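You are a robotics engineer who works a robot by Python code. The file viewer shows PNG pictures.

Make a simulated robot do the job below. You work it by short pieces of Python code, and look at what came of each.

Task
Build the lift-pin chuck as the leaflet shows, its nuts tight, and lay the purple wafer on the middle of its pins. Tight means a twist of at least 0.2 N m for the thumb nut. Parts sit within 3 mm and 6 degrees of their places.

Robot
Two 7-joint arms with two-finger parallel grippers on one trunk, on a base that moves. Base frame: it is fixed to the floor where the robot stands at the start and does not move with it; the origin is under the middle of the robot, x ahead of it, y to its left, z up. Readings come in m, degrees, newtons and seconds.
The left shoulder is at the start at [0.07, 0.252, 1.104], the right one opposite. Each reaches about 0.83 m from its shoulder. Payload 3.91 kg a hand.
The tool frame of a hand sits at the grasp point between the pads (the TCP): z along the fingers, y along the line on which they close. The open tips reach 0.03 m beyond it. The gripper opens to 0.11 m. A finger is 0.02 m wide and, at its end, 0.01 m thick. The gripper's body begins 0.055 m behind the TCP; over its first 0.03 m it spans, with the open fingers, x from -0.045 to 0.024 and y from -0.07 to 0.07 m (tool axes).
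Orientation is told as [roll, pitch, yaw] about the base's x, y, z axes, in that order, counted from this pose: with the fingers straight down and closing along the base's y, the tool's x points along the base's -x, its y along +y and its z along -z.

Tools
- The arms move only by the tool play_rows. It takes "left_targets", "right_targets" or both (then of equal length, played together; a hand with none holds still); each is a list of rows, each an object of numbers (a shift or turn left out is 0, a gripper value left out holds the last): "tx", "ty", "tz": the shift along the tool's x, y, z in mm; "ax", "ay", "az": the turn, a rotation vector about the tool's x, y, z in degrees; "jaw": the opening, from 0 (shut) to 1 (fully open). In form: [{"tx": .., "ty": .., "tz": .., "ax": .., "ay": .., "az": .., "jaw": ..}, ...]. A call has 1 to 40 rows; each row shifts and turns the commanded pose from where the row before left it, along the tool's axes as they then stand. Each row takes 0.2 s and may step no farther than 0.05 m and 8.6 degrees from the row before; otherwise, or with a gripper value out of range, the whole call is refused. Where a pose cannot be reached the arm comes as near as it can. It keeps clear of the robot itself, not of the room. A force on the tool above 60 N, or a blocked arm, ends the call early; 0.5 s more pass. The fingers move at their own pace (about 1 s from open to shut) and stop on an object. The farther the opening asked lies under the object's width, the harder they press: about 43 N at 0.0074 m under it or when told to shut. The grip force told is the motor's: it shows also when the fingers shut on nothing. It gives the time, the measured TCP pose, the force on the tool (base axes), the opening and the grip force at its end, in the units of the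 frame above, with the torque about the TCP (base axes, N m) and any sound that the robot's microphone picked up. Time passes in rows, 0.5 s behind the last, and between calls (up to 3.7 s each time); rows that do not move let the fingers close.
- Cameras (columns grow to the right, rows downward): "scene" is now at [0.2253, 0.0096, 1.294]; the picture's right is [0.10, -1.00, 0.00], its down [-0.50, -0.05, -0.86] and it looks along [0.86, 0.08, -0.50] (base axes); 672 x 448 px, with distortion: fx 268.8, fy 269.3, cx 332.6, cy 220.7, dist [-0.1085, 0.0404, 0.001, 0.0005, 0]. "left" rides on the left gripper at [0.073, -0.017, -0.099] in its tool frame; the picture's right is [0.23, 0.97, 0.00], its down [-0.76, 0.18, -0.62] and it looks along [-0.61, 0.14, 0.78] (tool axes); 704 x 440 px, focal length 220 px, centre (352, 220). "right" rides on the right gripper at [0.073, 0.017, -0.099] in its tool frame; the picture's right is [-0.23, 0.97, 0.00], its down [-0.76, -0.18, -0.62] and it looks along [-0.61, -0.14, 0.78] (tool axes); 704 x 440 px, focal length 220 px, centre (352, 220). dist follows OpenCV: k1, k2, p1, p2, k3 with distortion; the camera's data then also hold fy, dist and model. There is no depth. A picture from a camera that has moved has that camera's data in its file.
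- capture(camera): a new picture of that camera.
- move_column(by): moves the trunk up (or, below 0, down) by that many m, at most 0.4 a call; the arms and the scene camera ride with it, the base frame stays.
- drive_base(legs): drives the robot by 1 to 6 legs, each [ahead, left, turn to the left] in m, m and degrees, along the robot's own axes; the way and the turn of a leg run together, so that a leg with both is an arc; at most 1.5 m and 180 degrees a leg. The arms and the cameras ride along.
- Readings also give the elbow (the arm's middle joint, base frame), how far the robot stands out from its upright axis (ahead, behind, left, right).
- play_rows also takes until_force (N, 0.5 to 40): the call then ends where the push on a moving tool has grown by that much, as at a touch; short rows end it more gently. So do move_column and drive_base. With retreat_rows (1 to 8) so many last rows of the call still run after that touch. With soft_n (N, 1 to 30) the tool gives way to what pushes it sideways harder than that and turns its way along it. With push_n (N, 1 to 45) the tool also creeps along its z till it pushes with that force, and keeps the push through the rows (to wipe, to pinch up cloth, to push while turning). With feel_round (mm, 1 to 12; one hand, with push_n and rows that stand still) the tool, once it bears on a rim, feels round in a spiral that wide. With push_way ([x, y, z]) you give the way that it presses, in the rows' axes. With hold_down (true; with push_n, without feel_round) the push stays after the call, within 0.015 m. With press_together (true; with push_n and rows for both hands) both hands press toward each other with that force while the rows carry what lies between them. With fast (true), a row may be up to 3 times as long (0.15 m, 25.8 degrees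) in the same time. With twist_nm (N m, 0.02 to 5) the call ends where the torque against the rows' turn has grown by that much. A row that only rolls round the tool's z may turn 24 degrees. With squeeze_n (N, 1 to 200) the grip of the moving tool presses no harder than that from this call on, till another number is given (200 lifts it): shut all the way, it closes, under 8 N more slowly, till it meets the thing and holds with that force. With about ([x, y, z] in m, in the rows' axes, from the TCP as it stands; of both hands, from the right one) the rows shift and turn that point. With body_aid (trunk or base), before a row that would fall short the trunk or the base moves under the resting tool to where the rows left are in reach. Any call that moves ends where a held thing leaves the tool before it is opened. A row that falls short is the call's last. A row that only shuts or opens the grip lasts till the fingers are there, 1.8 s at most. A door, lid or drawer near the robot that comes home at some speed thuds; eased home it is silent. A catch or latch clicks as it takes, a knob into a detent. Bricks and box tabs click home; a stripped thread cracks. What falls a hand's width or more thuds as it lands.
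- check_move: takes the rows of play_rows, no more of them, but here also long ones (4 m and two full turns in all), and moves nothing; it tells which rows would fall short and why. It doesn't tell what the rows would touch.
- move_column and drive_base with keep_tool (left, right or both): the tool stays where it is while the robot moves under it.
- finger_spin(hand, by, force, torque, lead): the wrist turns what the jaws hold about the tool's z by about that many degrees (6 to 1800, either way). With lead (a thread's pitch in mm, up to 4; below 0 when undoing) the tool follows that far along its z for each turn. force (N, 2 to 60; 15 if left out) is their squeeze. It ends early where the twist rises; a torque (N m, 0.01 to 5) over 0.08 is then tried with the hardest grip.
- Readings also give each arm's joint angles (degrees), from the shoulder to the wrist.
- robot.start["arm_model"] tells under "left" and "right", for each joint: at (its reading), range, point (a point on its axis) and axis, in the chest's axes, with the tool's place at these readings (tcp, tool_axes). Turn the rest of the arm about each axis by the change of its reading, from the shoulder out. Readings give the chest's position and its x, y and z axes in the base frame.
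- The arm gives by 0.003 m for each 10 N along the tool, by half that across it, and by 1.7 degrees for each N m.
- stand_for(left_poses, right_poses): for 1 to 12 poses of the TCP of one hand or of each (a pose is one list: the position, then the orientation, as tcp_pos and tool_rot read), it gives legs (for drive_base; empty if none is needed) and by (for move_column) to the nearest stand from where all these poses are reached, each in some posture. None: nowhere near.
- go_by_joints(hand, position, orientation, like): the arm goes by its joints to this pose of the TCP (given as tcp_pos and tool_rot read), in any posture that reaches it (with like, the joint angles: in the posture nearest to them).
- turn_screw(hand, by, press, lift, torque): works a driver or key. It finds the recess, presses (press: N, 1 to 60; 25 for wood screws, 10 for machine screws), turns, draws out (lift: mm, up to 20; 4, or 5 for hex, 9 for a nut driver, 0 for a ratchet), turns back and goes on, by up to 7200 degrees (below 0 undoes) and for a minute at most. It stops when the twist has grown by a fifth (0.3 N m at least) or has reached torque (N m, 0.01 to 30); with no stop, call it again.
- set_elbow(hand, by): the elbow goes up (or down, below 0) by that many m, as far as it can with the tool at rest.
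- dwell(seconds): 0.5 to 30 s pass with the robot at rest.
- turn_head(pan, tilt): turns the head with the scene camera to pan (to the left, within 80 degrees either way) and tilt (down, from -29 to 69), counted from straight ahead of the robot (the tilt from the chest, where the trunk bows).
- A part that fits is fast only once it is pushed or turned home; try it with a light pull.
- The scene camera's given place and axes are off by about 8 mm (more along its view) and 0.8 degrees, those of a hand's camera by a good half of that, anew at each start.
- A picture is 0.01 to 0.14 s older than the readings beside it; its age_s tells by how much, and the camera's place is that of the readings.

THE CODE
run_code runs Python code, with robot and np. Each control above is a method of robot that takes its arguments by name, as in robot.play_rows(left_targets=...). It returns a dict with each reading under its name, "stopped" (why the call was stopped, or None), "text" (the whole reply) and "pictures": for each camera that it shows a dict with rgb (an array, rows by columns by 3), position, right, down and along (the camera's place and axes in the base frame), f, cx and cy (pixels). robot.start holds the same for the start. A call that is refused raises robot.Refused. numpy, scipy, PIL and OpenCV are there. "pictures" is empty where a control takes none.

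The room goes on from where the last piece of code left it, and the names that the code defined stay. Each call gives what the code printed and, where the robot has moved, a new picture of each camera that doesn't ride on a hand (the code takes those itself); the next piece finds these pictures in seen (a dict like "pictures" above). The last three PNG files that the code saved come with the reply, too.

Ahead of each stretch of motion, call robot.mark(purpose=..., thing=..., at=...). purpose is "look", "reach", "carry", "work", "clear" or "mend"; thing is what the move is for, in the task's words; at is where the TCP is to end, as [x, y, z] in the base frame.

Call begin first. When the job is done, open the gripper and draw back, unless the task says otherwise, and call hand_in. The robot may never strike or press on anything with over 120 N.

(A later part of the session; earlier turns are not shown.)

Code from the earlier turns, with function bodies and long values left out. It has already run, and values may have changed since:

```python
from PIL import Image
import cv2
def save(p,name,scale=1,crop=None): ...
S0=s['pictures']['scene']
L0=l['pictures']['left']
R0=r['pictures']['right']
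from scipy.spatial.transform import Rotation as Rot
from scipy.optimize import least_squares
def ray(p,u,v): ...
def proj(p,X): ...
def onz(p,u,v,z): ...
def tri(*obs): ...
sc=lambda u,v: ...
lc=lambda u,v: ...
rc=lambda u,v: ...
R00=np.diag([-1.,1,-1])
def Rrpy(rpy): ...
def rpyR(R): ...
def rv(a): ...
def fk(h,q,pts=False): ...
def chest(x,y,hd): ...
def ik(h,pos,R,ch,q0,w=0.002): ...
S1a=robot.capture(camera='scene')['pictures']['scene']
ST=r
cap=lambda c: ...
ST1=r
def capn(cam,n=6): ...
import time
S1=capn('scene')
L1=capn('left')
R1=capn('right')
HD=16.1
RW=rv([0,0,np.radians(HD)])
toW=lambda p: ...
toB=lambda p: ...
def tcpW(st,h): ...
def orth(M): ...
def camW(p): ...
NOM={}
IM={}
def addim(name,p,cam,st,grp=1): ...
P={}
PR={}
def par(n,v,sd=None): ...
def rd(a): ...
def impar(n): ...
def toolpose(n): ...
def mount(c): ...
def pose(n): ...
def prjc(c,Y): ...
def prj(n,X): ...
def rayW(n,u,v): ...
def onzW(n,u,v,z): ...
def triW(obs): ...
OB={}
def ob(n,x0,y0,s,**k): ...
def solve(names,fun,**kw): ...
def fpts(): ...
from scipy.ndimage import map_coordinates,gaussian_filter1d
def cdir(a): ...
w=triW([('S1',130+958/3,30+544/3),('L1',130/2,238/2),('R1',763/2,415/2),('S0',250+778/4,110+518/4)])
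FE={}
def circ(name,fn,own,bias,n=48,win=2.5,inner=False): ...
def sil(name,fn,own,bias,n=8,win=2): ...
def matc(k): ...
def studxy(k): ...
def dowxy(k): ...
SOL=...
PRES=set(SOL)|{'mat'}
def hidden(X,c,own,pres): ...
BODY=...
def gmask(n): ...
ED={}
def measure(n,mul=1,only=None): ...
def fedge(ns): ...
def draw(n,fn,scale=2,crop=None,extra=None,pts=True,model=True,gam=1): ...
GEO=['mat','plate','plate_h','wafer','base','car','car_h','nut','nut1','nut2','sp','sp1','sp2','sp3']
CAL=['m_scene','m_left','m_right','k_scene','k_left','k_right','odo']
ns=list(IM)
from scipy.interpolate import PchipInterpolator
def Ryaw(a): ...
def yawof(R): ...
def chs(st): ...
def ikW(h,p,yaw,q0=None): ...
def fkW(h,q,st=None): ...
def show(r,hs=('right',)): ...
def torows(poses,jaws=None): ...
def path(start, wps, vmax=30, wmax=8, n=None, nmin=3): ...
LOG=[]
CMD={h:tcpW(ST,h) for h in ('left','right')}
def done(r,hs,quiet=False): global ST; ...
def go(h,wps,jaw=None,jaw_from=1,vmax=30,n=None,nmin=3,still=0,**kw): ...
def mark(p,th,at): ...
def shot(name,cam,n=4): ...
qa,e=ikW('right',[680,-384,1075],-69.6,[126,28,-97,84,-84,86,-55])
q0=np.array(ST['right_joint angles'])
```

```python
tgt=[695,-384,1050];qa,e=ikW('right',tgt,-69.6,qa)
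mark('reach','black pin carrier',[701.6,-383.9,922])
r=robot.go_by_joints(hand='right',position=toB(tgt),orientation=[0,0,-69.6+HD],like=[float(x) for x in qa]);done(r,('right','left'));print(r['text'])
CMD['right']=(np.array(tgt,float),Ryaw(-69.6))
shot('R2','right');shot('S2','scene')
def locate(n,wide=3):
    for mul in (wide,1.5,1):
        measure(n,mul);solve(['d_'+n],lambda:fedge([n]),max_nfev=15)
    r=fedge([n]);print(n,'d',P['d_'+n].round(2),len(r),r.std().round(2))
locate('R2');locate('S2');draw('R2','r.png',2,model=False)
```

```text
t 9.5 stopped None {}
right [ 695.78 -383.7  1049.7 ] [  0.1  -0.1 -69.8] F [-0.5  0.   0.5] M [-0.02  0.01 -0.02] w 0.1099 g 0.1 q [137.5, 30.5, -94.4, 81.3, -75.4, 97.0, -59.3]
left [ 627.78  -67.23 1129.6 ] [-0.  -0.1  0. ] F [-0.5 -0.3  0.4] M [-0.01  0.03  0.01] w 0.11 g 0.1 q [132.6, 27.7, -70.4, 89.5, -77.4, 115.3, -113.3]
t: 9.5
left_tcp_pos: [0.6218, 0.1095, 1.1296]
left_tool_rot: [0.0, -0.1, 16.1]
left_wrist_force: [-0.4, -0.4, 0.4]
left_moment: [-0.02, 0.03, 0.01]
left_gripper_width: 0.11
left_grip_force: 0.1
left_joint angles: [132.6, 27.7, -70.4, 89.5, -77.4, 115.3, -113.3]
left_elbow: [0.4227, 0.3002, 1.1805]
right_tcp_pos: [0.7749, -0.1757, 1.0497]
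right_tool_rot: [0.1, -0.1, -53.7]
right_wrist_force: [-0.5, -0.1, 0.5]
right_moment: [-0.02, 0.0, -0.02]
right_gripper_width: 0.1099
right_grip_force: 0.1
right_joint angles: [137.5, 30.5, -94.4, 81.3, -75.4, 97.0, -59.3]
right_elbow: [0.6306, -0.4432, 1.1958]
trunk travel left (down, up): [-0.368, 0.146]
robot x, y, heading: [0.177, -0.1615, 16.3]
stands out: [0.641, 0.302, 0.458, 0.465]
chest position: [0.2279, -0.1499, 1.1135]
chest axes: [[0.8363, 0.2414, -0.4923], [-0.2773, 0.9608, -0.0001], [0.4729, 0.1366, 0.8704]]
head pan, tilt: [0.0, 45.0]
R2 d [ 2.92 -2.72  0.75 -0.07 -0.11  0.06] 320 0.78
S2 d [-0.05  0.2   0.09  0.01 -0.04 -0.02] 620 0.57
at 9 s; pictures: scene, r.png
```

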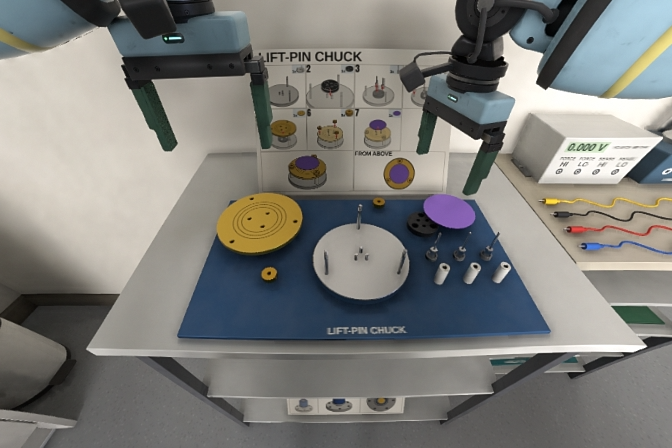

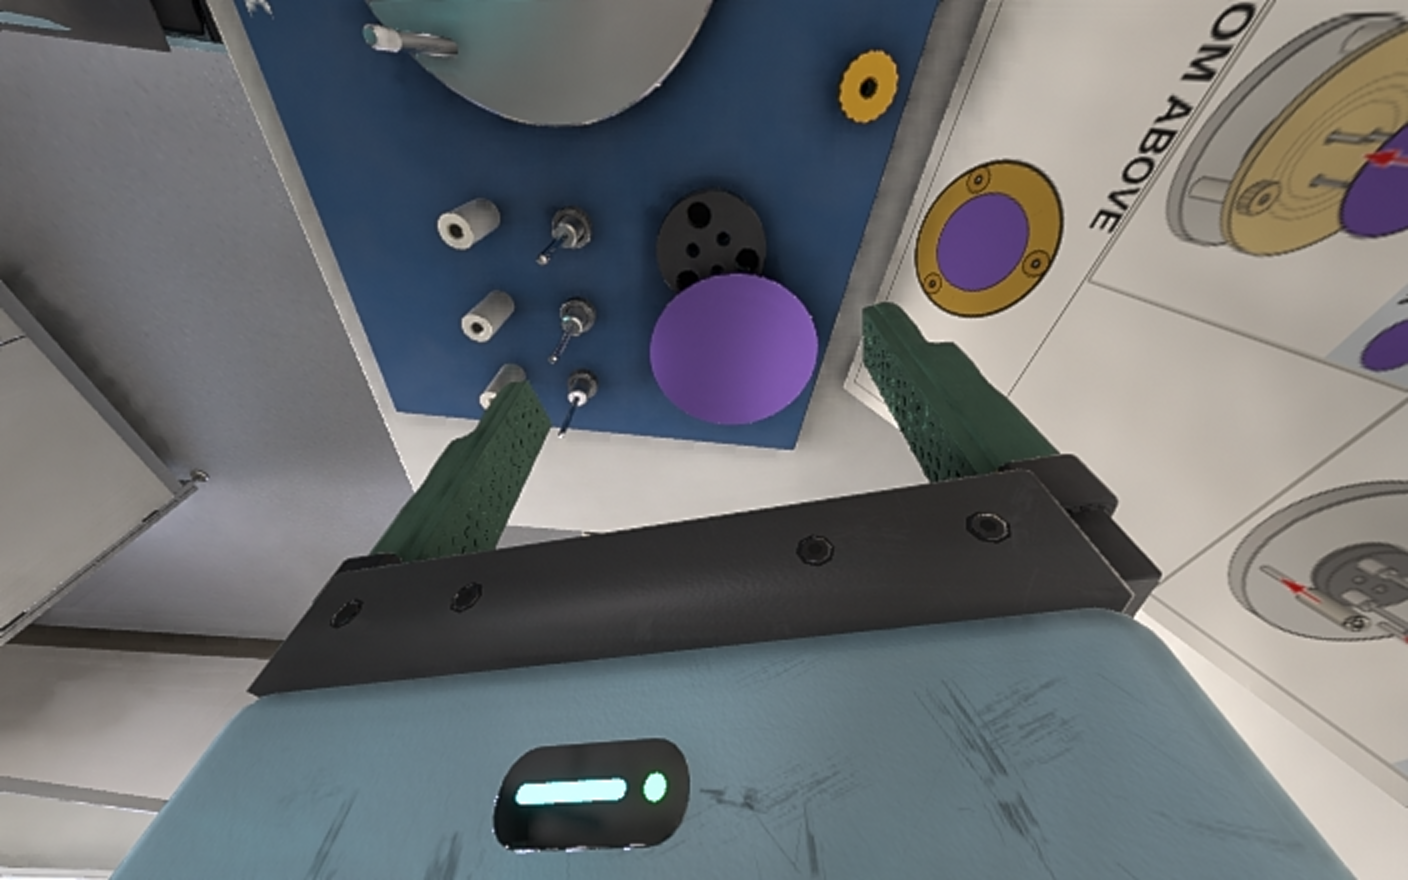

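```python
def BA(geo,ns=None,iters=6,cal=None,remeasure=True,extra=None):
    ns=ns or [n for n in IM if n in ED and not IM[n].get('noba')]
    if remeasure:
        for n in ns: measure(n)
    cal=CAL+[b for b in P if b[:2]=='b_'] if cal is None else cal
    glob=list(geo)+cal;names=glob+['d_'+n for n in ns];off={};k=0
    for n in names: off[n]=k;k+=len(P[n])
    def raw(n):
        t,R=pose(n);E=ED[n]
        X=np.concatenate([FE[e[0]]['g'](e[1],t) for e in E]);q=np.concatenate([e[2] for e in E]);N=np.concatenate([e[3] for e in E])
        b=np.concatenate([np.full(len(e[1]),P['b_'+FE[e[0]]['bias']][0]) for e in E])
        return (((prjc(IM[n]['cam'],(X-t)@R)-q)*N).sum(1)+b)/.35
    for it in range(iters):
        H=np.zeros((k,k));g=np.zeros(k)
        blocks=[(lambda n=n:raw(n),[m for m in glob if not(m[:2] in('m_','k_') and m[2:]!=IM[n]['cam'])]+['d_'+n],IM[n].get('wt',.3)) for n in ns if ED[n]]+(extra or [])+XTRA
        for fun,ms,wt in blocks:
            r=fun();J=np.zeros((len(r),k))
            for m in ms:
                if m not in off: continue
                for i in range(len(P[m])):
                    P[m][i]+=1e-4;J[:,off[m]+i]=(fun()-r)/1e-4;P[m][i]-=1e-4
            w=wt/(1+r*r/2);H+=J.T@(J*w[:,None]);g+=J.T@(w*r)
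        for m in names:
            if m in PR:
                sl=np.arange(off[m],off[m]+len(P[m]));H[sl,sl]+=1/PR[m][1]**2;g[sl]+=(P[m]-PR[m][0])/PR[m][1]**2
        H+=1e-6*np.eye(k);dx=-np.linalg.solve(H,g)
        for m in names: P[m]=P[m]+dx[off[m]:off[m]+len(P[m])]
        if np.abs(dx).max()<.01: break
    sd=np.sqrt(np.diag(np.linalg.inv(H)))
    return {m:sd[off[m]:off[m]+len(P[m])] for m in names}
XTRA=[]
def rep(sd,skip=('b_',)):
    for m in sd:
        if m[:2] not in skip: print(m,P[m].round(2),'+-',sd[m].round(2))
for n in IM:
    if IM[n]['cam']!='scene': PR['d_'+n]=(np.zeros(6),np.array([.6]*3+[.1]*3))
t0=time.time();BA(GEO);rep(BA(GEO));print(time.time()-t0)
def fingers(n,h=None):
    h=h or IM[n]['cam'];t,R=toolpose(n) if h==IM[n]['cam'] else tcpW(IM[n]['st'],h);w=IM[n]['st'][h+'_gripper_width']*500
    return np.array([[x,s*w,z] for s in (1,-1) for x in (-10,10) for z in np.arange(-40,31,5)]+[[x,s*w,30] for s in (1,-1) for x in (-5,0,5)]+[[10,s*(w+10),z] for s in (1,-1) for z in np.arange(0,31,5)])@R.T+t
a=draw('R2',None,6,(170,170,290,290),fingers('R2'),model=False,gam=.7);b=draw('R2',None,6,(415,135,545,255),fingers('R2'),model=False,gam=.7)
Image.fromarray(np.hstack([a,b])).save('f.png');draw('R2','r.png',5,(170,0,460,230),gam=.7)
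```

```text
mat [ 634.16 -253.52  890.13    0.27  150.08  269.13] +- [7.1  1.31 2.4  0.21 7.11 1.04]
plate [688.95 -73.81 922.28  78.  ] +- [1.81 1.87 2.36 0.34]
plate_h [145.25  66.01  19.98   3.79   3.63] +- [0.23 0.28 0.14 0.18 0.18]
wafer [ 721.98 -435.2   915.05   50.01] +- [0.94 0.93 2.38 0.25]
base [ 615.01 -253.99  906.02   79.75] +- [1.25 1.28 2.38 0.33]
car [ 701.53 -380.71  902.2    29.89] +- [0.99 0.99 2.39 0.22]
car_h [-3.4  19.93  9.88  6.23  3.48] +- [0.34 0.13 0.12 0.14 0.14]
nut [904.52  12.23   3.42] +- [2.39 0.12 0.15]
nut1 [ 583.21 -105.26] +- [1.68 1.76]
nut2 [ 760.66 -302.42] +- [1.25 1.24]
sp [925.68   8.27   3.18] +- [2.36 0.13 0.17]
sp1 [ 577.35 -379.18] +- [0.98 0.99]
sp2 [ 577.59 -429.1 ] +- [0.91 0.9 ]
sp3 [ 577.92 -479.23] +- [0.87 0.86]
m_scene [-1.53 10.98  5.44  1.05  0.03  0.11] +- [1.96 2.06 2.5  0.16 0.18 0.14]
m_left [ 3.57 -1.47 -0.64 -0.06  0.18 -0.16] +- [1.92 2.   2.26 0.14 0.15 0.18]
m_right [ 3.54  3.07 -1.52 -0.32 -0.36 -0.19] +- [1.24 1.63 2.07 0.13 0.15 0.17]
k_scene [269.13 332.06 220.98] +- [0.59 0.52 0.75]
k_left [219.45 351.42 219.42] +- [0.44 0.36 0.42]
k_right [219.78 351.45 219.31] +- [0.43 0.35 0.39]
odo [ 1.7   0.62 -0.05] +- [1.12 1.3  0.08]
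d_S0 [-0.22 -0.18 -0.57 -0.01  0.02  0.01] +- [1.   1.01 0.92 0.07 0.07 0.08]
d_L0 [-0.15 -0.08 -0.62 -0.01  0.   -0.03] +- [0.54 0.54 0.48 0.08 0.09 0.08]
d_R0 [ 0.21  0.12 -0.22  0.02 -0.01 -0.01] +- [0.54 0.55 0.5  0.08 0.08 0.08]
d_S1 [ 0.08  0.09  0.07 -0.01 -0.02  0.  ] +- [0.88 0.89 0.85 0.07 0.07 0.06]
d_S1a [ 0.08  0.06 -0.1   0.01  0.01  0.  ] +- [0.9  0.89 0.86 0.07 0.07 0.06]
d_L1 [ 0.07  0.19  0.61  0.01 -0.    0.03] +- [0.54 0.53 0.48 0.08 0.09 0.08]
d_R1 [-0.31 -0.21 -0.05 -0.01  0.   -0.02] +- [0.54 0.54 0.49 0.07 0.08 0.07]
d_R2 [ 0.16 -0.15  0.33 -0.02  0.04  0.02] +- [0.59 0.59 0.54 0.09 0.09 0.07]
d_S2 [-0.    0.13  0.2  -0.   -0.02 -0.02] +- [0.89 0.89 0.85 0.07 0.07 0.06]
4.129208326339722
at 9 s; pictures: f.png, r.png
```

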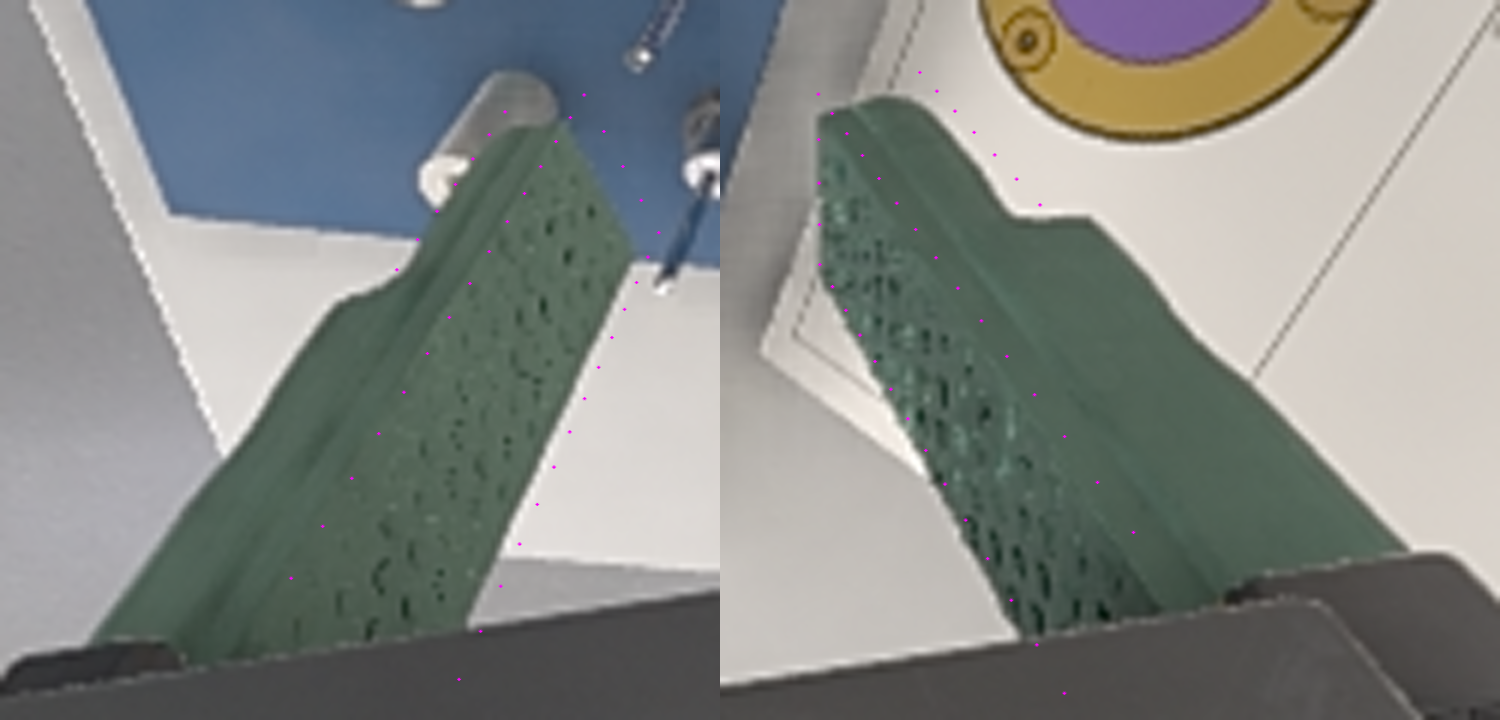

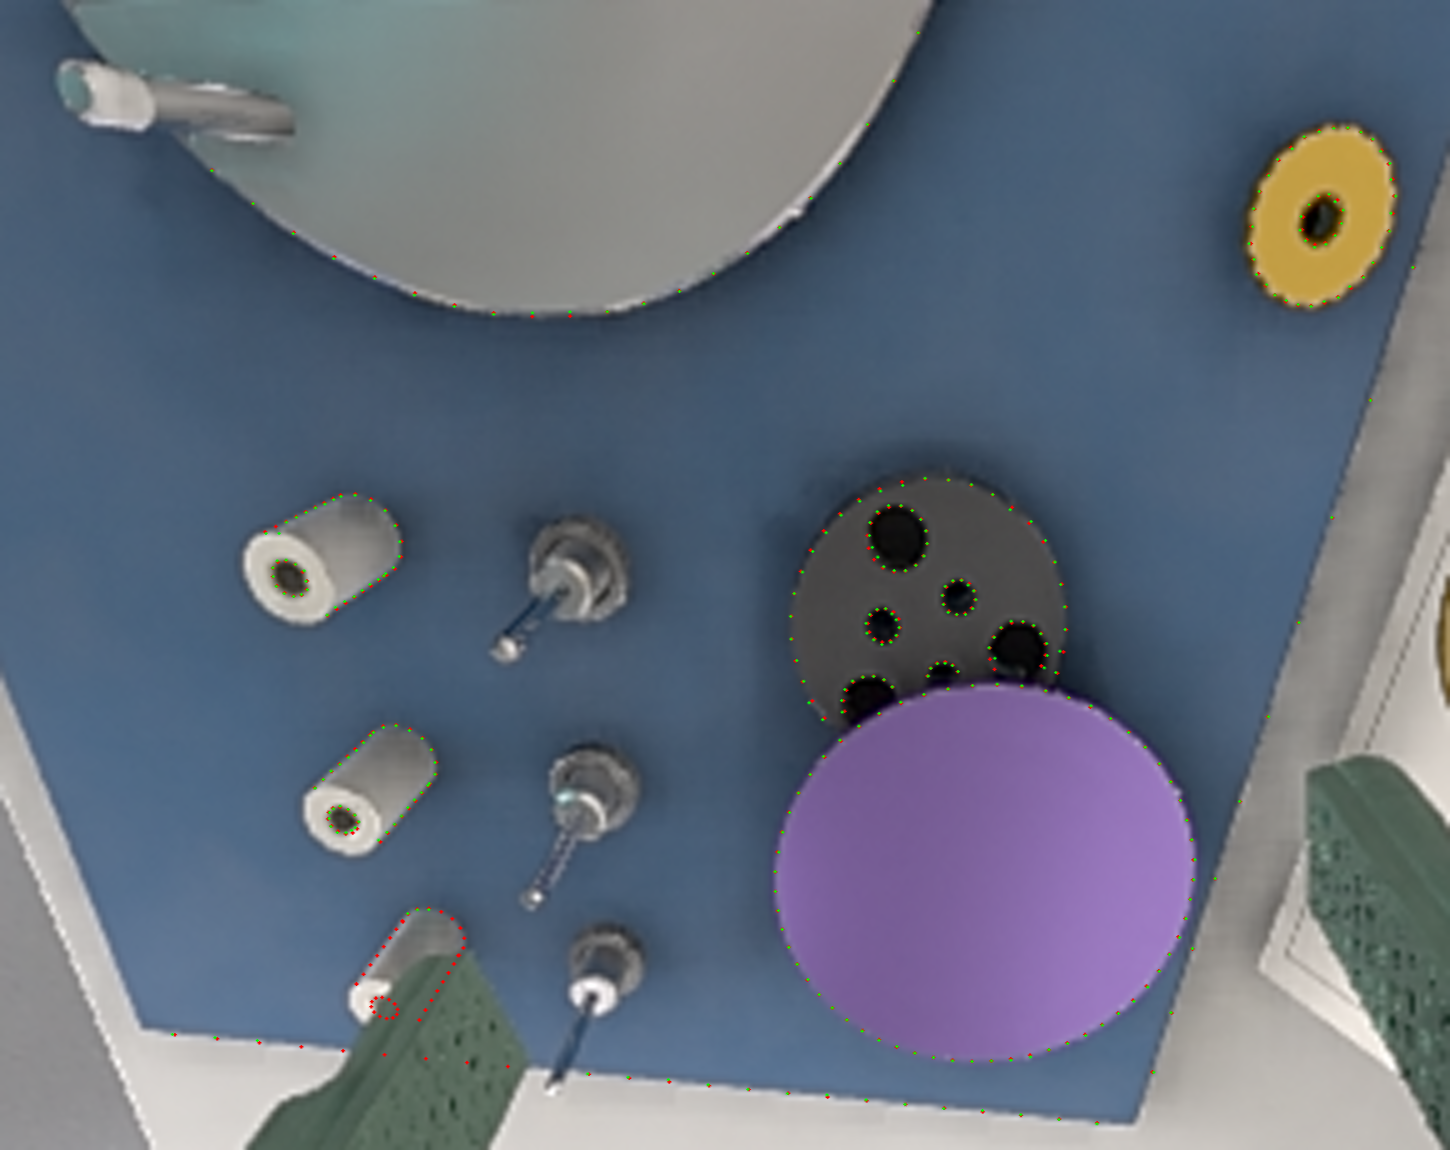

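```python
a=draw('L1',None,8,(215,145,275,205),model=False,gam=.7);b=draw('L1',None,8,(400,180,460,240),model=False,gam=.7)
c=draw('R0',None,8,(235,175,295,235),model=False,gam=.7);d=draw('R2',None,8,(415,135,475,195),model=False,gam=.7)
Image.fromarray(np.vstack([np.hstack([a,b]),np.hstack([c,d])])).save('f.png')
def blob(n,u,v,rad):
    g=IM[n]['rgb'].mean(2);x0,y0=int(u)-rad,int(v)-rad;w=cv2.resize(g[y0:y0+2*rad+1,x0:x0+2*rad+1],None,fx=8,fy=8,interpolation=cv2.INTER_CUBIC)
    m=(w<(np.median(w)+np.percentile(w,4))/2).astype(np.uint8);m=cv2.morphologyEx(m,cv2.MORPH_CLOSE,np.ones((15,15),np.uint8))
    cs,_=cv2.findContours(m,cv2.RETR_EXTERNAL,cv2.CHAIN_APPROX_NONE);M=cv2.moments(cv2.convexHull(max(cs,key=cv2.contourArea)))
    return np.array([x0+(M['m10']/M['m00']+.5)/8-.5,y0+(M['m01']/M['m00']+.5)/8-.5])
SCR=dict(right=np.array([blob('R1',a/2,b/2,14) for a,b in ((346,612),(466,596),(815,550),(988,527))]),left=np.array([blob('L1',a/2,b/2,15) for a,b in ((323,556),(507,579),(882,628),(1012,644))]))
print(SCR)
```

```text
{'right': array([[172.8842, 306.4971],
       [232.7547, 298.4024],
       [407.2097, 274.8484],
       [493.6963, 263.2137]]), 'left': array([[161.2107, 277.7555],
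       [253.4546, 289.7163],
       [440.5556, 314.0933],
       [504.7785, 322.5705]])}
at 9 s; pictures: f.png
```

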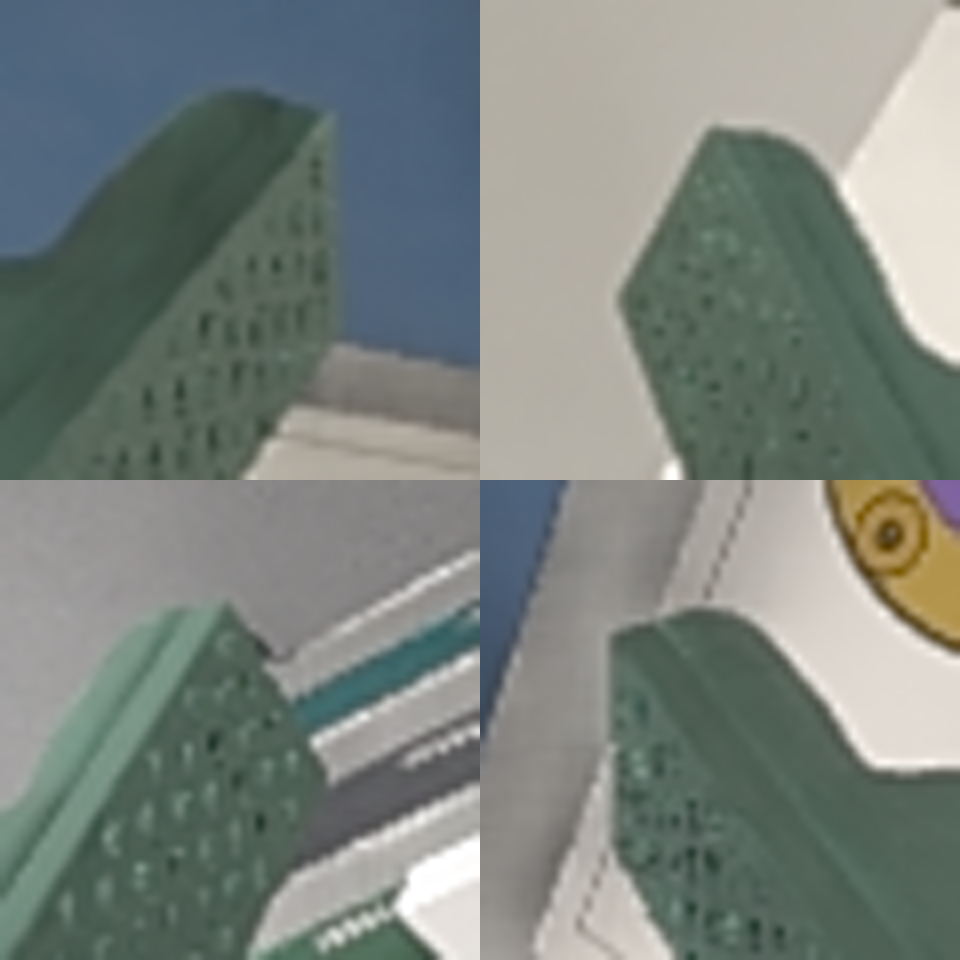

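```python
cv_=lambda x0,y0,s,*pp:[[x0+(a+.5)/s-.5,y0+(b+.5)/s-.5] for a,b in pp]
TIP=dict(left=np.array(cv_(215,145,8,(336,111),(336,340))+cv_(400,180,8,(710-480,124),(615-480,301))),right=np.array(cv_(235,175,8,(229,602-480),(325,772-480))+cv_(415,135,8,(609-480,634-480),(613-480,846-480))))
par('fing',[9,55,30],[1,.4,.7]);par('scr',[24,-68,26,46],[1,10,10,10])
def prjT(h,X): a,B=mount(h);return prjc(h,(np.atleast_2d(X)-a)@B)
def fgrip():
    r=[]
    for h in ('left','right'):
        a,w,z=P['fing'];x,zz,y1,y2=P['scr']
        r+=[(prjT(h,[[a,-w,z],[-a,-w,z],[a,w,z],[-a,w,z]])-TIP[h]).ravel()/.4,(prjT(h,[[x,-y2,zz],[x,-y1,zz],[x,y1,zz],[x,y2,zz]])-SCR[h]).ravel()/.5]
    return np.concatenate(r)
solve(['scr'],fgrip);print(P['scr'],fgrip().round(1))
sv={k:(P[k].copy(),PR[k]) for k in ('m_left','m_right')}
for k in sv: PR[k]=(P[k].copy(),np.array([2,2,2,.15,.15,.15]))
solve(['scr','fing','m_left','m_right'],fgrip);print(P['scr'],P['fing'],P['m_left'],P['m_right'],fgrip().round(1))
for k in sv: PR[k]=sv[k][1]
```

```text
[ 24.459  -67.824   24.613   44.8366] [11.7  2.8 13.  -6.  -4.8 -0.9 -1.8 -5.6 16.5  6.4 13.2  5.7  7.2  4.   6.1  3.3 10.7 -8.1  8.7 -9.6  0.8 -5.3  0.  -7.6  1.6 -3.3  4.7 -3.8 11.7
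 -4.9 14.1 -5.4]
[ 23.3188 -64.5748  24.923   45.405 ] [ 9.5446 55.5744 29.3149] [ 4.7169 -1.9171  2.509   0.0507  0.1144 -0.1489] [ 5.1825  0.7636  0.1036 -0.4061 -0.4383 -0.1125] [-1.   0.9  1.4 -2.4 -0.8  0.6 -0.2  0.   0.3  0.3 -0.1  0.2 -0.3 -0.   0.6 -0.2 -0.5 -0.9  0.5  0.7  0.3 -0.5 -0.3  1.5 -0.5  0.   0.4 -0.1  0.6
 -0.2 -0.4 -0.1]
at 9 s; pictures: none, as the robot has not moved
```

```python
TIP['left'][1,1]+=1
XTRA[:]=[(fgrip,['scr','fing','m_left','m_right','k_left','k_right'],1.)];CAL+=['scr','fing']
for g in GEO: PR[g]=(P[g].copy(),np.full(len(P[g]),30.))
for n in IM: measure(n) if False else None
sd=BA(GEO,remeasure=False,iters=25);rep(BA(GEO))
c=P['car'][:2];d=P['wafer'][:2]-c;print(np.degrees(np.arctan2(d[1],d[0])),np.linalg.norm(d))
if np.linalg.norm(c-[701.5,-380.7])<5 and abs(P['car'][2]-902)<5:
    go('right',[([*c,965],-69.6)],jaw=78)
    shot('R3','right');locate('R3');draw('R3','r.png',2,extra=fingers('R3'),gam=.7)
```

```text
mat [ 631.26 -252.69  886.03    0.18  154.53  269.53] +- [13.62  0.48  1.23  0.09 13.59  0.56]
plate [690.6  -72.75 918.22  78.07] +- [0.66 0.57 1.21 0.22]
plate_h [145.16  66.08  20.     3.78   3.63] +- [0.13 0.18 0.13 0.17 0.18]
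wafer [ 723.12 -434.73  911.     50.1 ] +- [0.6  0.6  1.21 0.19]
base [ 616.28 -253.04  901.93   79.89] +- [0.52 0.44 1.2  0.21]
car [ 702.72 -380.11  898.13   29.95] +- [0.57 0.53 1.21 0.19]
car_h [-3.51 19.98  9.89  6.25  3.49] +- [0.29 0.11 0.12 0.14 0.14]
nut [900.41  12.25   3.42] +- [1.22 0.11 0.15]
nut1 [ 584.69 -104.04] +- [0.58 0.53]
nut2 [ 762.08 -301.78] +- [0.64 0.51]
sp [921.64   8.3    3.19] +- [1.18 0.13 0.17]
sp1 [ 578.34 -378.35] +- [0.52 0.5 ]
sp2 [ 578.5  -428.35] +- [0.54 0.55]
sp3 [ 578.7  -478.52] +- [0.57 0.62]
m_scene [-3.01 13.18  8.46  1.04  0.13  0.15] +- [1.05 1.15 1.64 0.16 0.12 0.07]
m_left [ 4.73 -2.24  3.47 -0.01  0.1  -0.15] +- [0.19 0.49 0.97 0.12 0.09 0.07]
m_right [ 5.16  0.5   1.03 -0.36 -0.45 -0.11] +- [0.26 0.48 0.99 0.11 0.09 0.06]
k_scene [269.14 332.17 221.01] +- [0.59 0.49 0.75]
k_left [219.5  351.47 219.39] +- [0.39 0.32 0.38]
k_right [219.86 351.47 219.23] +- [0.36 0.31 0.36]
odo [ 1.41  1.44 -0.06] +- [0.78 1.06 0.08]
scr [ 23.23 -63.85  24.78  45.15] +- [0.44 0.88 0.26 0.46]
fing [ 9.38 55.33 29.72] +- [0.13 0.3  0.68]
d_S0 [-0.48 -0.2  -0.75 -0.02  0.03  0.02] +- [0.97 1.   0.9  0.07 0.07 0.08]
d_L0 [-0.18 -0.05 -0.54  0.02 -0.01 -0.05] +- [0.53 0.53 0.46 0.07 0.08 0.08]
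d_R0 [ 0.28  0.1  -0.21  0.01 -0.02 -0.01] +- [0.53 0.54 0.49 0.07 0.08 0.08]
d_S1 [ 0.39  0.13  0.11  0.01 -0.03 -0.  ] +- [0.84 0.88 0.82 0.06 0.07 0.06]
d_S1a [-0.22  0.01 -0.27 -0.    0.01 -0.  ] +- [0.86 0.88 0.83 0.06 0.07 0.06]
d_L1 [ 0.02  0.17  0.62  0.04 -0.01 -0.  ] +- [0.49 0.5  0.43 0.07 0.08 0.08]
d_R1 [-0.14 -0.45  0.06 -0.01  0.   -0.01] +- [0.51 0.48 0.46 0.07 0.08 0.06]
d_R2 [0.02 0.19 0.19 0.01 0.04 0.04] +- [0.52 0.48 0.44 0.08 0.09 0.07]
d_S2 [ 0.31  0.22  0.26  0.01 -0.03 -0.02] +- [0.85 0.88 0.82 0.06 0.07 0.06]
-69.52573548610948 58.31067727098429
t 10.6 stopped None {"right joints allow a turn about the tool's z of": [230.0, -110.0]}
right [ 702.19 -380.97  962.5 ] [  0.    0.1 -69.6] F [ 0.9 -0.2  0.1] M [-0.03 -0.01 -0.02] w 0.0779 g 0.0 q [129.6, 31.1, -96.8, 83.9, -81.3, 89.4, -58.1]
  rows 4 off aim [-0.53 -0.86 -2.5 ]
R3 d [ 0.56  0.44  1.45 -0.13 -0.04 -0.11] 293 0.84
at 11 s; pictures: scene, r.png
```

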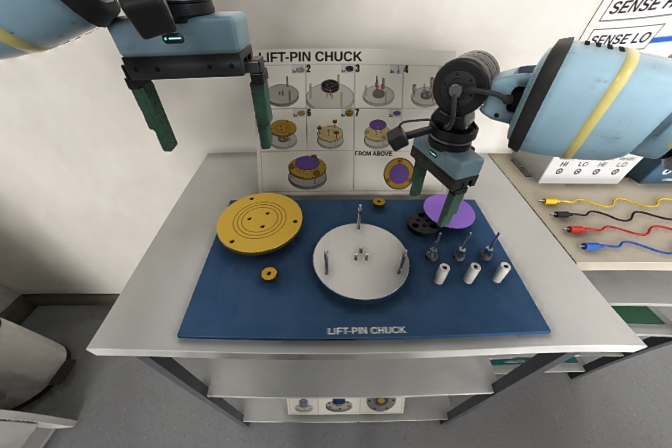

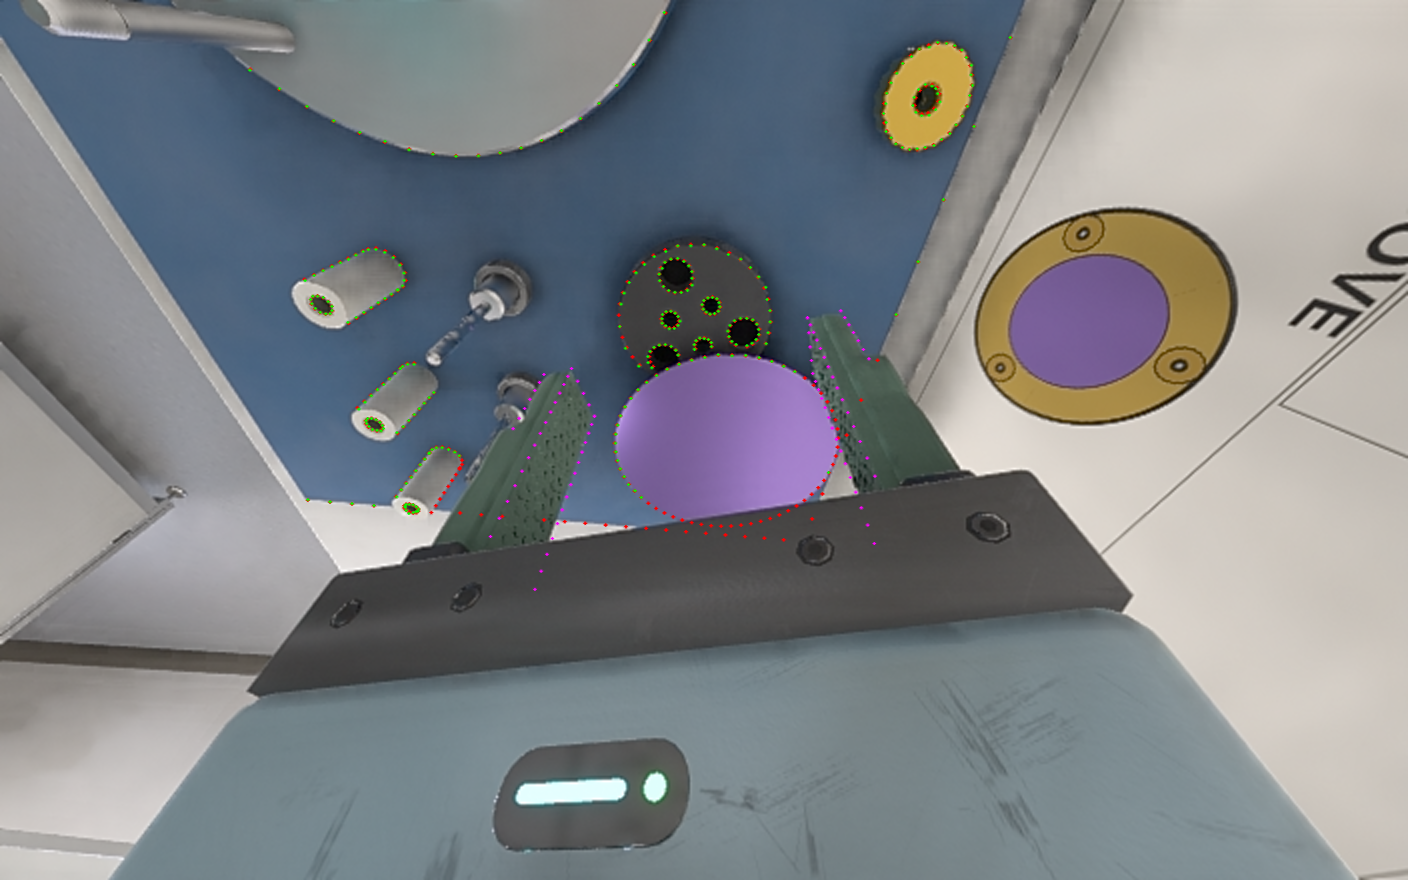

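```python
def toolfromcam(h,p):
    t,R=camW(p);Rt=R@NOM[h][1].T;return t-Rt@NOM[h][0],Rt
for n in ('R1','R2','R3'):
    t,R=toolfromcam('right',IM[n]['raw']);print(n,'camread',t.round(2),rpyR(R).round(2),'read',IM[n]['ref'][0].round(2),'vis',toolpose(n)[0].round(2),rpyR(toolpose(n)[1]).round(2))
shot('R3b','right');P['d_R3b']=P['d_R3'].copy();locate('R3b',1.5);t,R=toolfromcam('right',IM['R3b']['raw']);print(t,rpyR(R))
print(fkW('right',ST['right_joint angles'])[0],fkW('right',LOG[0]['right_joint angles'],LOG[0])[0])
print(ST['text'])
print(robot.check_move(right_targets=[{'tz':40}]))
draw('R3b','r.png',5,(0,0,300,200),model=False,gam=.8)
```

```text
R1 camread [ 481.6  -449.42 1231.95] [-0.01 -0.12 -0.05] read [ 482.42 -449.3  1232.8 ] vis [ 482.28 -449.76 1232.86] [-0.01 -0.1  -0.11]
R2 camread [ 696.1  -386.03 1047.88] [  0.    -0.07 -69.65] read [ 695.78 -383.7  1049.7 ] vis [ 695.81 -383.51 1049.89] [  0.07  -0.08 -69.76]
R3 camread [ 702.55 -381.34  961.42] [ -0.05  -0.09 -69.69] read [ 702.19 -380.97  962.5 ] vis [ 702.76 -380.53  963.95] [ -0.01  -0.03 -69.71]
R3b d [ 0.56  0.44  1.45 -0.13 -0.04 -0.11] 292 0.83
[ 702.551  -381.3358  961.425 ] [ -0.0507  -0.0858 -69.6879]
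[ 702.9993 -381.0088  964.1228] [ 696.3276 -383.9081 1049.9686]
t: 10.6
left_tcp_pos: [0.6219, 0.1097, 1.1296]
left_tool_rot: [0.0, -0.1, 16.1]
left_wrist_force: [0.8, 0.7, 0.7]
left_moment: [0.0, -0.03, -0.01]
left_gripper_width: 0.11
left_grip_force: 0.2
left_joint angles: [132.6, 27.7, -70.4, 89.5, -77.4, 115.3, -113.3]
left_elbow: [0.4239, 0.3041, 1.1824]
right_tcp_pos: [0.7803, -0.1713, 0.9625]
right_tool_rot: [0.0, 0.1, -53.5]
right_wrist_force: [0.9, 0.1, 0.1]
right_moment: [-0.03, -0.02, -0.02]
right_gripper_width: 0.0779
right_grip_force: 0.0
right_joint angles: [129.6, 31.1, -96.8, 83.9, -81.3, 89.4, -58.1]
right_elbow: [0.6388, -0.4495, 1.1519]
right joints allow a turn about the tool's z of: [230.0, -110.0]
trunk travel left (down, up): [-0.368, 0.146]
robot x, y, heading: [0.177, -0.1615, 16.3]
stands out: [0.639, 0.302, 0.458, 0.47]
chest position: [0.228, -0.1499, 1.1135]
chest axes: [[0.8363, 0.2414, -0.4923], [-0.2773, 0.9608, 0.0], [0.473, 0.1365, 0.8704]]
head pan, tilt: [0.0, 45.0]
{'stopped': None, 'text': 'every row is in reach', 'every row is in reach': '', 'pictures': {}}
at 11 s; pictures: scene, r.png
```

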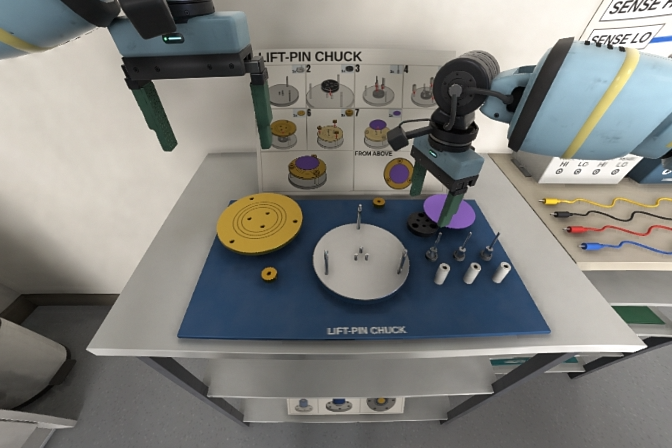

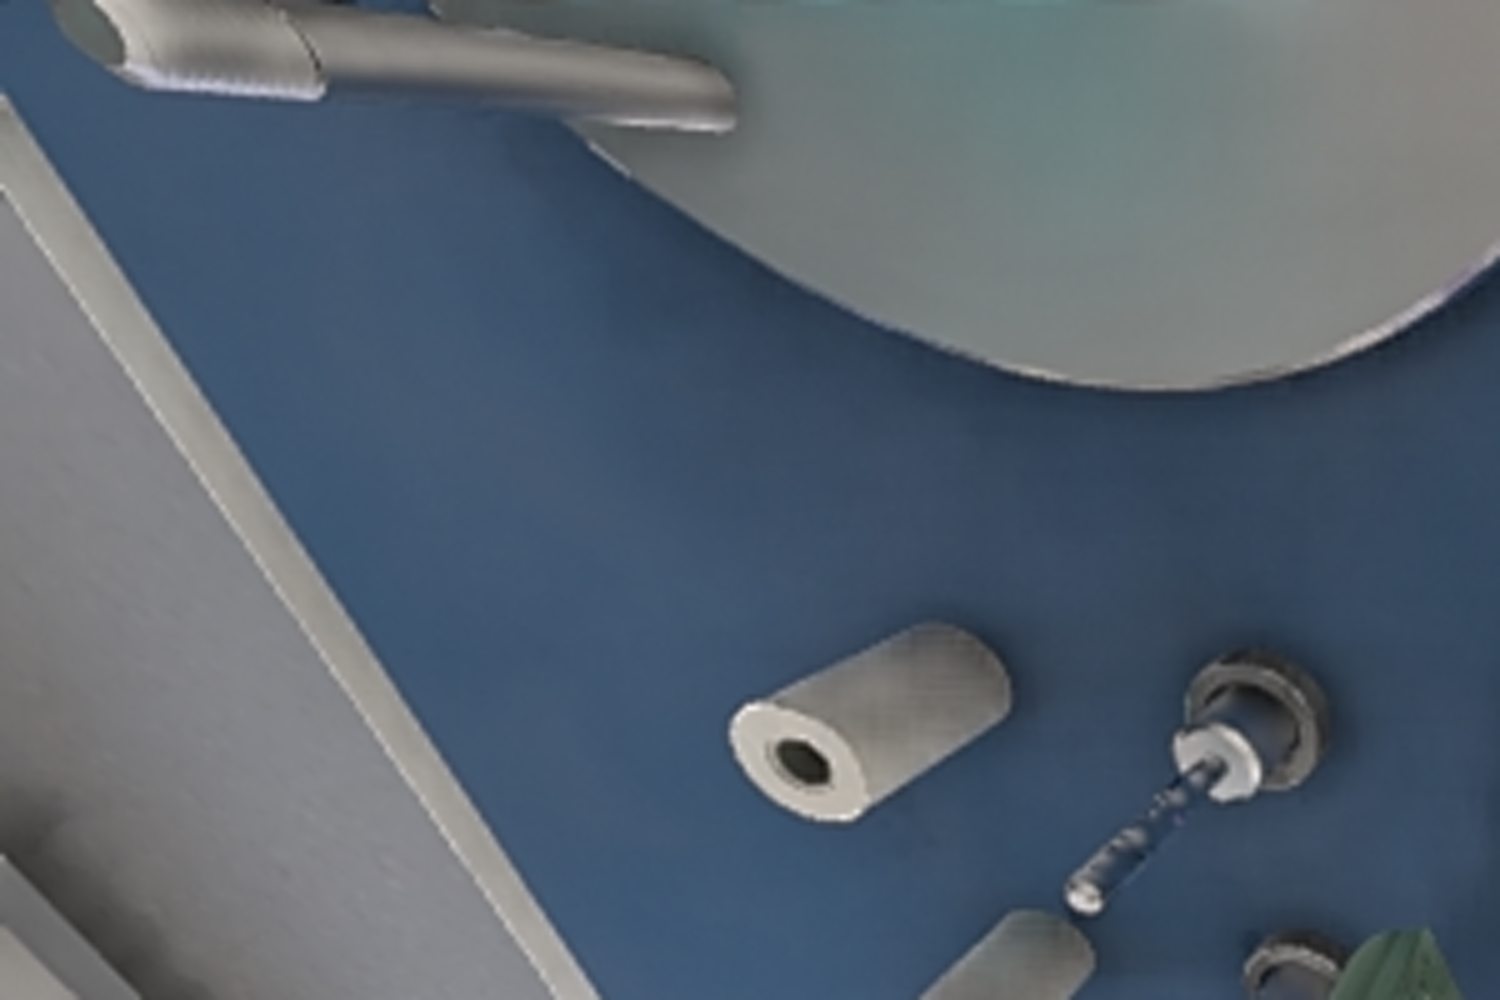

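```python
def est(st,h):
    a,A=tcpW(st,h);b,B=fkW(h,st[h+'_joint angles'],st);return .4*a+.6*b,orth(A+B)
def impar(n):
    d=IM[n];par('d_'+n,[0]*6,[1.5]*3+[.1]*3 if d['cam']=='scene' else [.7]*3+[.08]*3)
    if d['cam']!='scene': d['ref']=est(d['st'],d['cam'])
del IM['R3b']
for n in IM:
    if IM[n]['cam']!='scene':
        t,R=IM[n]['ref'];e=P['d_'+n];t=t+e[:3];R=rd(e[3:])@R;impar(n);t2,R2_=IM[n]['ref'];P['d_'+n]=np.r_[t-t2,np.degrees(Rot.from_matrix(R@R2_.T).as_rotvec())]
sd=BA(GEO)
for m in ('mat','car','wafer','base','m_right','d_R0','d_R1','d_R2','d_R3','d_L0','d_L1'): print(m,P[m].round(2),sd[m].round(2))
def resync(n): CMD[IM[n]['cam']]=(toolpose(n)[0],CMD[IM[n]['cam']][1])
resync('R3')
go('right',[([*P['car'][:2],P['mat'][2]+33],-69.6)],jaw=72,vmax=16)
shot('R4','right');locate('R4');print(toolpose('R4')[0]);draw('R4','r.png',4,(190,110,510,300),extra=fingers('R4'),gam=.6)
```

```text
mat [ 638.33 -252.43  886.16    0.19  147.71  269.82] [15.45  0.48  1.14  0.09 15.45  0.53]
car [ 702.89 -379.97  898.24   29.86] [0.47 0.5  1.13 0.16]
wafer [ 723.43 -434.76  911.04   50.13] [0.5  0.57 1.13 0.18]
base [ 616.3  -252.82  902.05   79.96] [0.46 0.45 1.12 0.19]
m_right [ 5.27  0.36  0.59 -0.42 -0.46 -0.07] [0.24 0.47 0.97 0.1  0.08 0.06]
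d_R0 [ 0.19 -0.02  0.04 -0.   -0.01  0.01] [0.6  0.61 0.54 0.06 0.07 0.06]
d_R1 [-0.16 -0.49 -0.    0.01  0.   -0.  ] [0.56 0.51 0.5  0.06 0.07 0.05]
d_R2 [-0.04  0.21 -0.03  0.03  0.03  0.01] [0.46 0.44 0.4  0.07 0.07 0.05]
d_R3 [ 0.26  0.37  0.35 -0.02 -0.01 -0.01] [0.45 0.43 0.44 0.07 0.07 0.05]
d_L0 [-0.16 -0.02 -0.43  0.   -0.01 -0.03] [0.59 0.6  0.5  0.06 0.07 0.07]
d_L1 [-0.11 -0.07  0.22  0.04  0.01 -0.  ] [0.53 0.54 0.47 0.06 0.07 0.06]
t 11.9 stopped None {"right joints allow a turn about the tool's z of": [230.0, -110.0]}
right [ 702.83 -379.49  920.9 ] [  0.    0.1 -69.6] F [-0.4 -0.1  0.7] M [-0.01  0.01  0.02] w 0.0721 g 0.0 q [126.9, 30.8, -99.8, 84.4, -83.1, 84.7, -57.7]
  rows 4 off aim [-0.06  0.48  1.74]
R4 d [ 0.72  0.67 -0.39 -0.03 -0.06 -0.11] 265 0.92
[ 703.8334 -378.6327  920.6764]
at 12 s; pictures: scene, r.png
```

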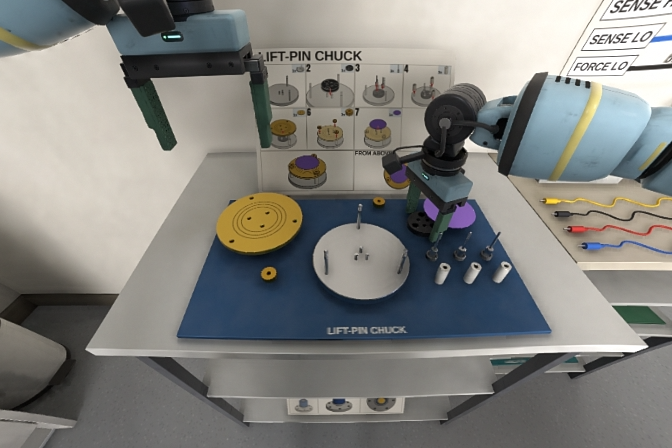

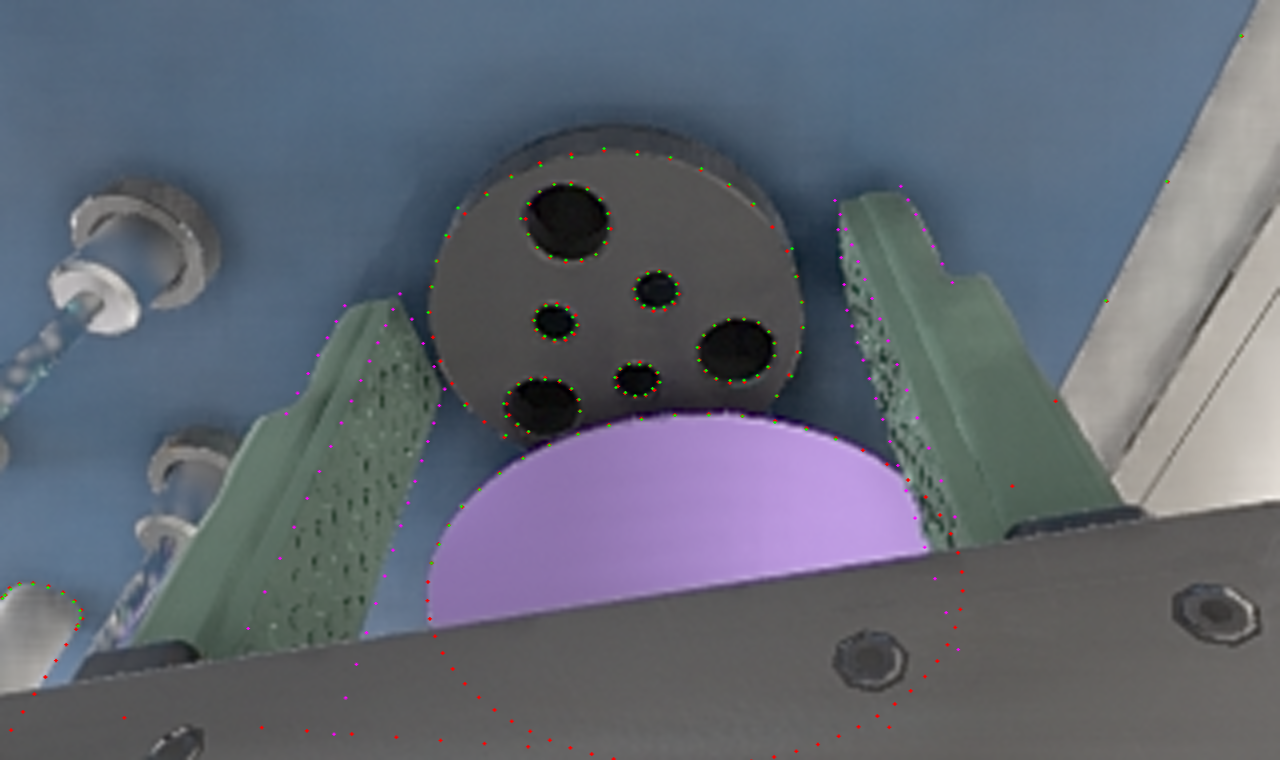

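```python
resync('R4');CMD['right']=(CMD['right'][0]-[0,.3,.3],CMD['right'][1])
c=P['car'][:2].copy()
def grip(h,at=None,f=20,jaw=0.):
    rows=[]
    if at is not None:
        ps=[CMD[h],(np.array(at,float),CMD[h][1])];rows=torows(ps);CMD[h]=ps[1]
    r=robot.play_rows(**{h+'_targets':rows+[{'jaw':jaw/110}]},squeeze_n=f);return done(r,(h,))
r=grip('right',[*c,919.5],20)
if abs(r['right_gripper_width']-.059)<.004:
    PRES.discard('car');b=P['base'][:2];out=c+32*cdir(110.4)
    mark('carry','black pin carrier',[*b,935.5])
    go('right',[([*(c+3*cdir(110.4)),922.5],-69.6),([*out,926],-69.6),([*(out+[-4,6]),975],-62),([655,-300,1003],-35),([*(b+[3,-4]),995],-8),([*b,962],-6.1)],vmax=24)
    shot('R5','right');shot('S5','scene');locate('R5');locate('S5');print(toolpose('R5')[0]);draw('R5','r.png',2,gam=.7)
```

```text
t 13.1 stopped None {"right joints allow a turn about the tool's z of": [230.0, -110.0]}
right [ 702.31 -379.13  919.1 ] [  0.    0.1 -69.6] F [-0.4 -0.2  0.2] M [-0.04  0.02 -0.03] w 0.0592 g 16.7 q [126.8, 30.9, -99.8, 84.4, -83.2, 84.6, -57.7]
t 16.8 stopped None {"right joints allow a turn about the tool's z of": [300.0, -70.0]}
right [ 615.72 -254.32  961.5 ] [ 0.3  0.3 -6.1] F [ 0.9 -0.8  0. ] M [-0.01 -0.02 -0.03] w 0.0591 g 21.0 q [127.7, 20.1, -92.3, 96.4, -82.0, 89.4, -97.9]
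  rows 16 off aim [-0.58 -1.5  -0.5 ]
R5 d [ 1.25  0.16  0.14 -0.13 -0.05 -0.07] 273 0.91
S5 d [ 0.54 -0.09  0.39  0.02  0.01 -0.01] 425 0.51
[ 616.4232 -253.3797  961.3616]
at 17 s; pictures: scene, r.png
```

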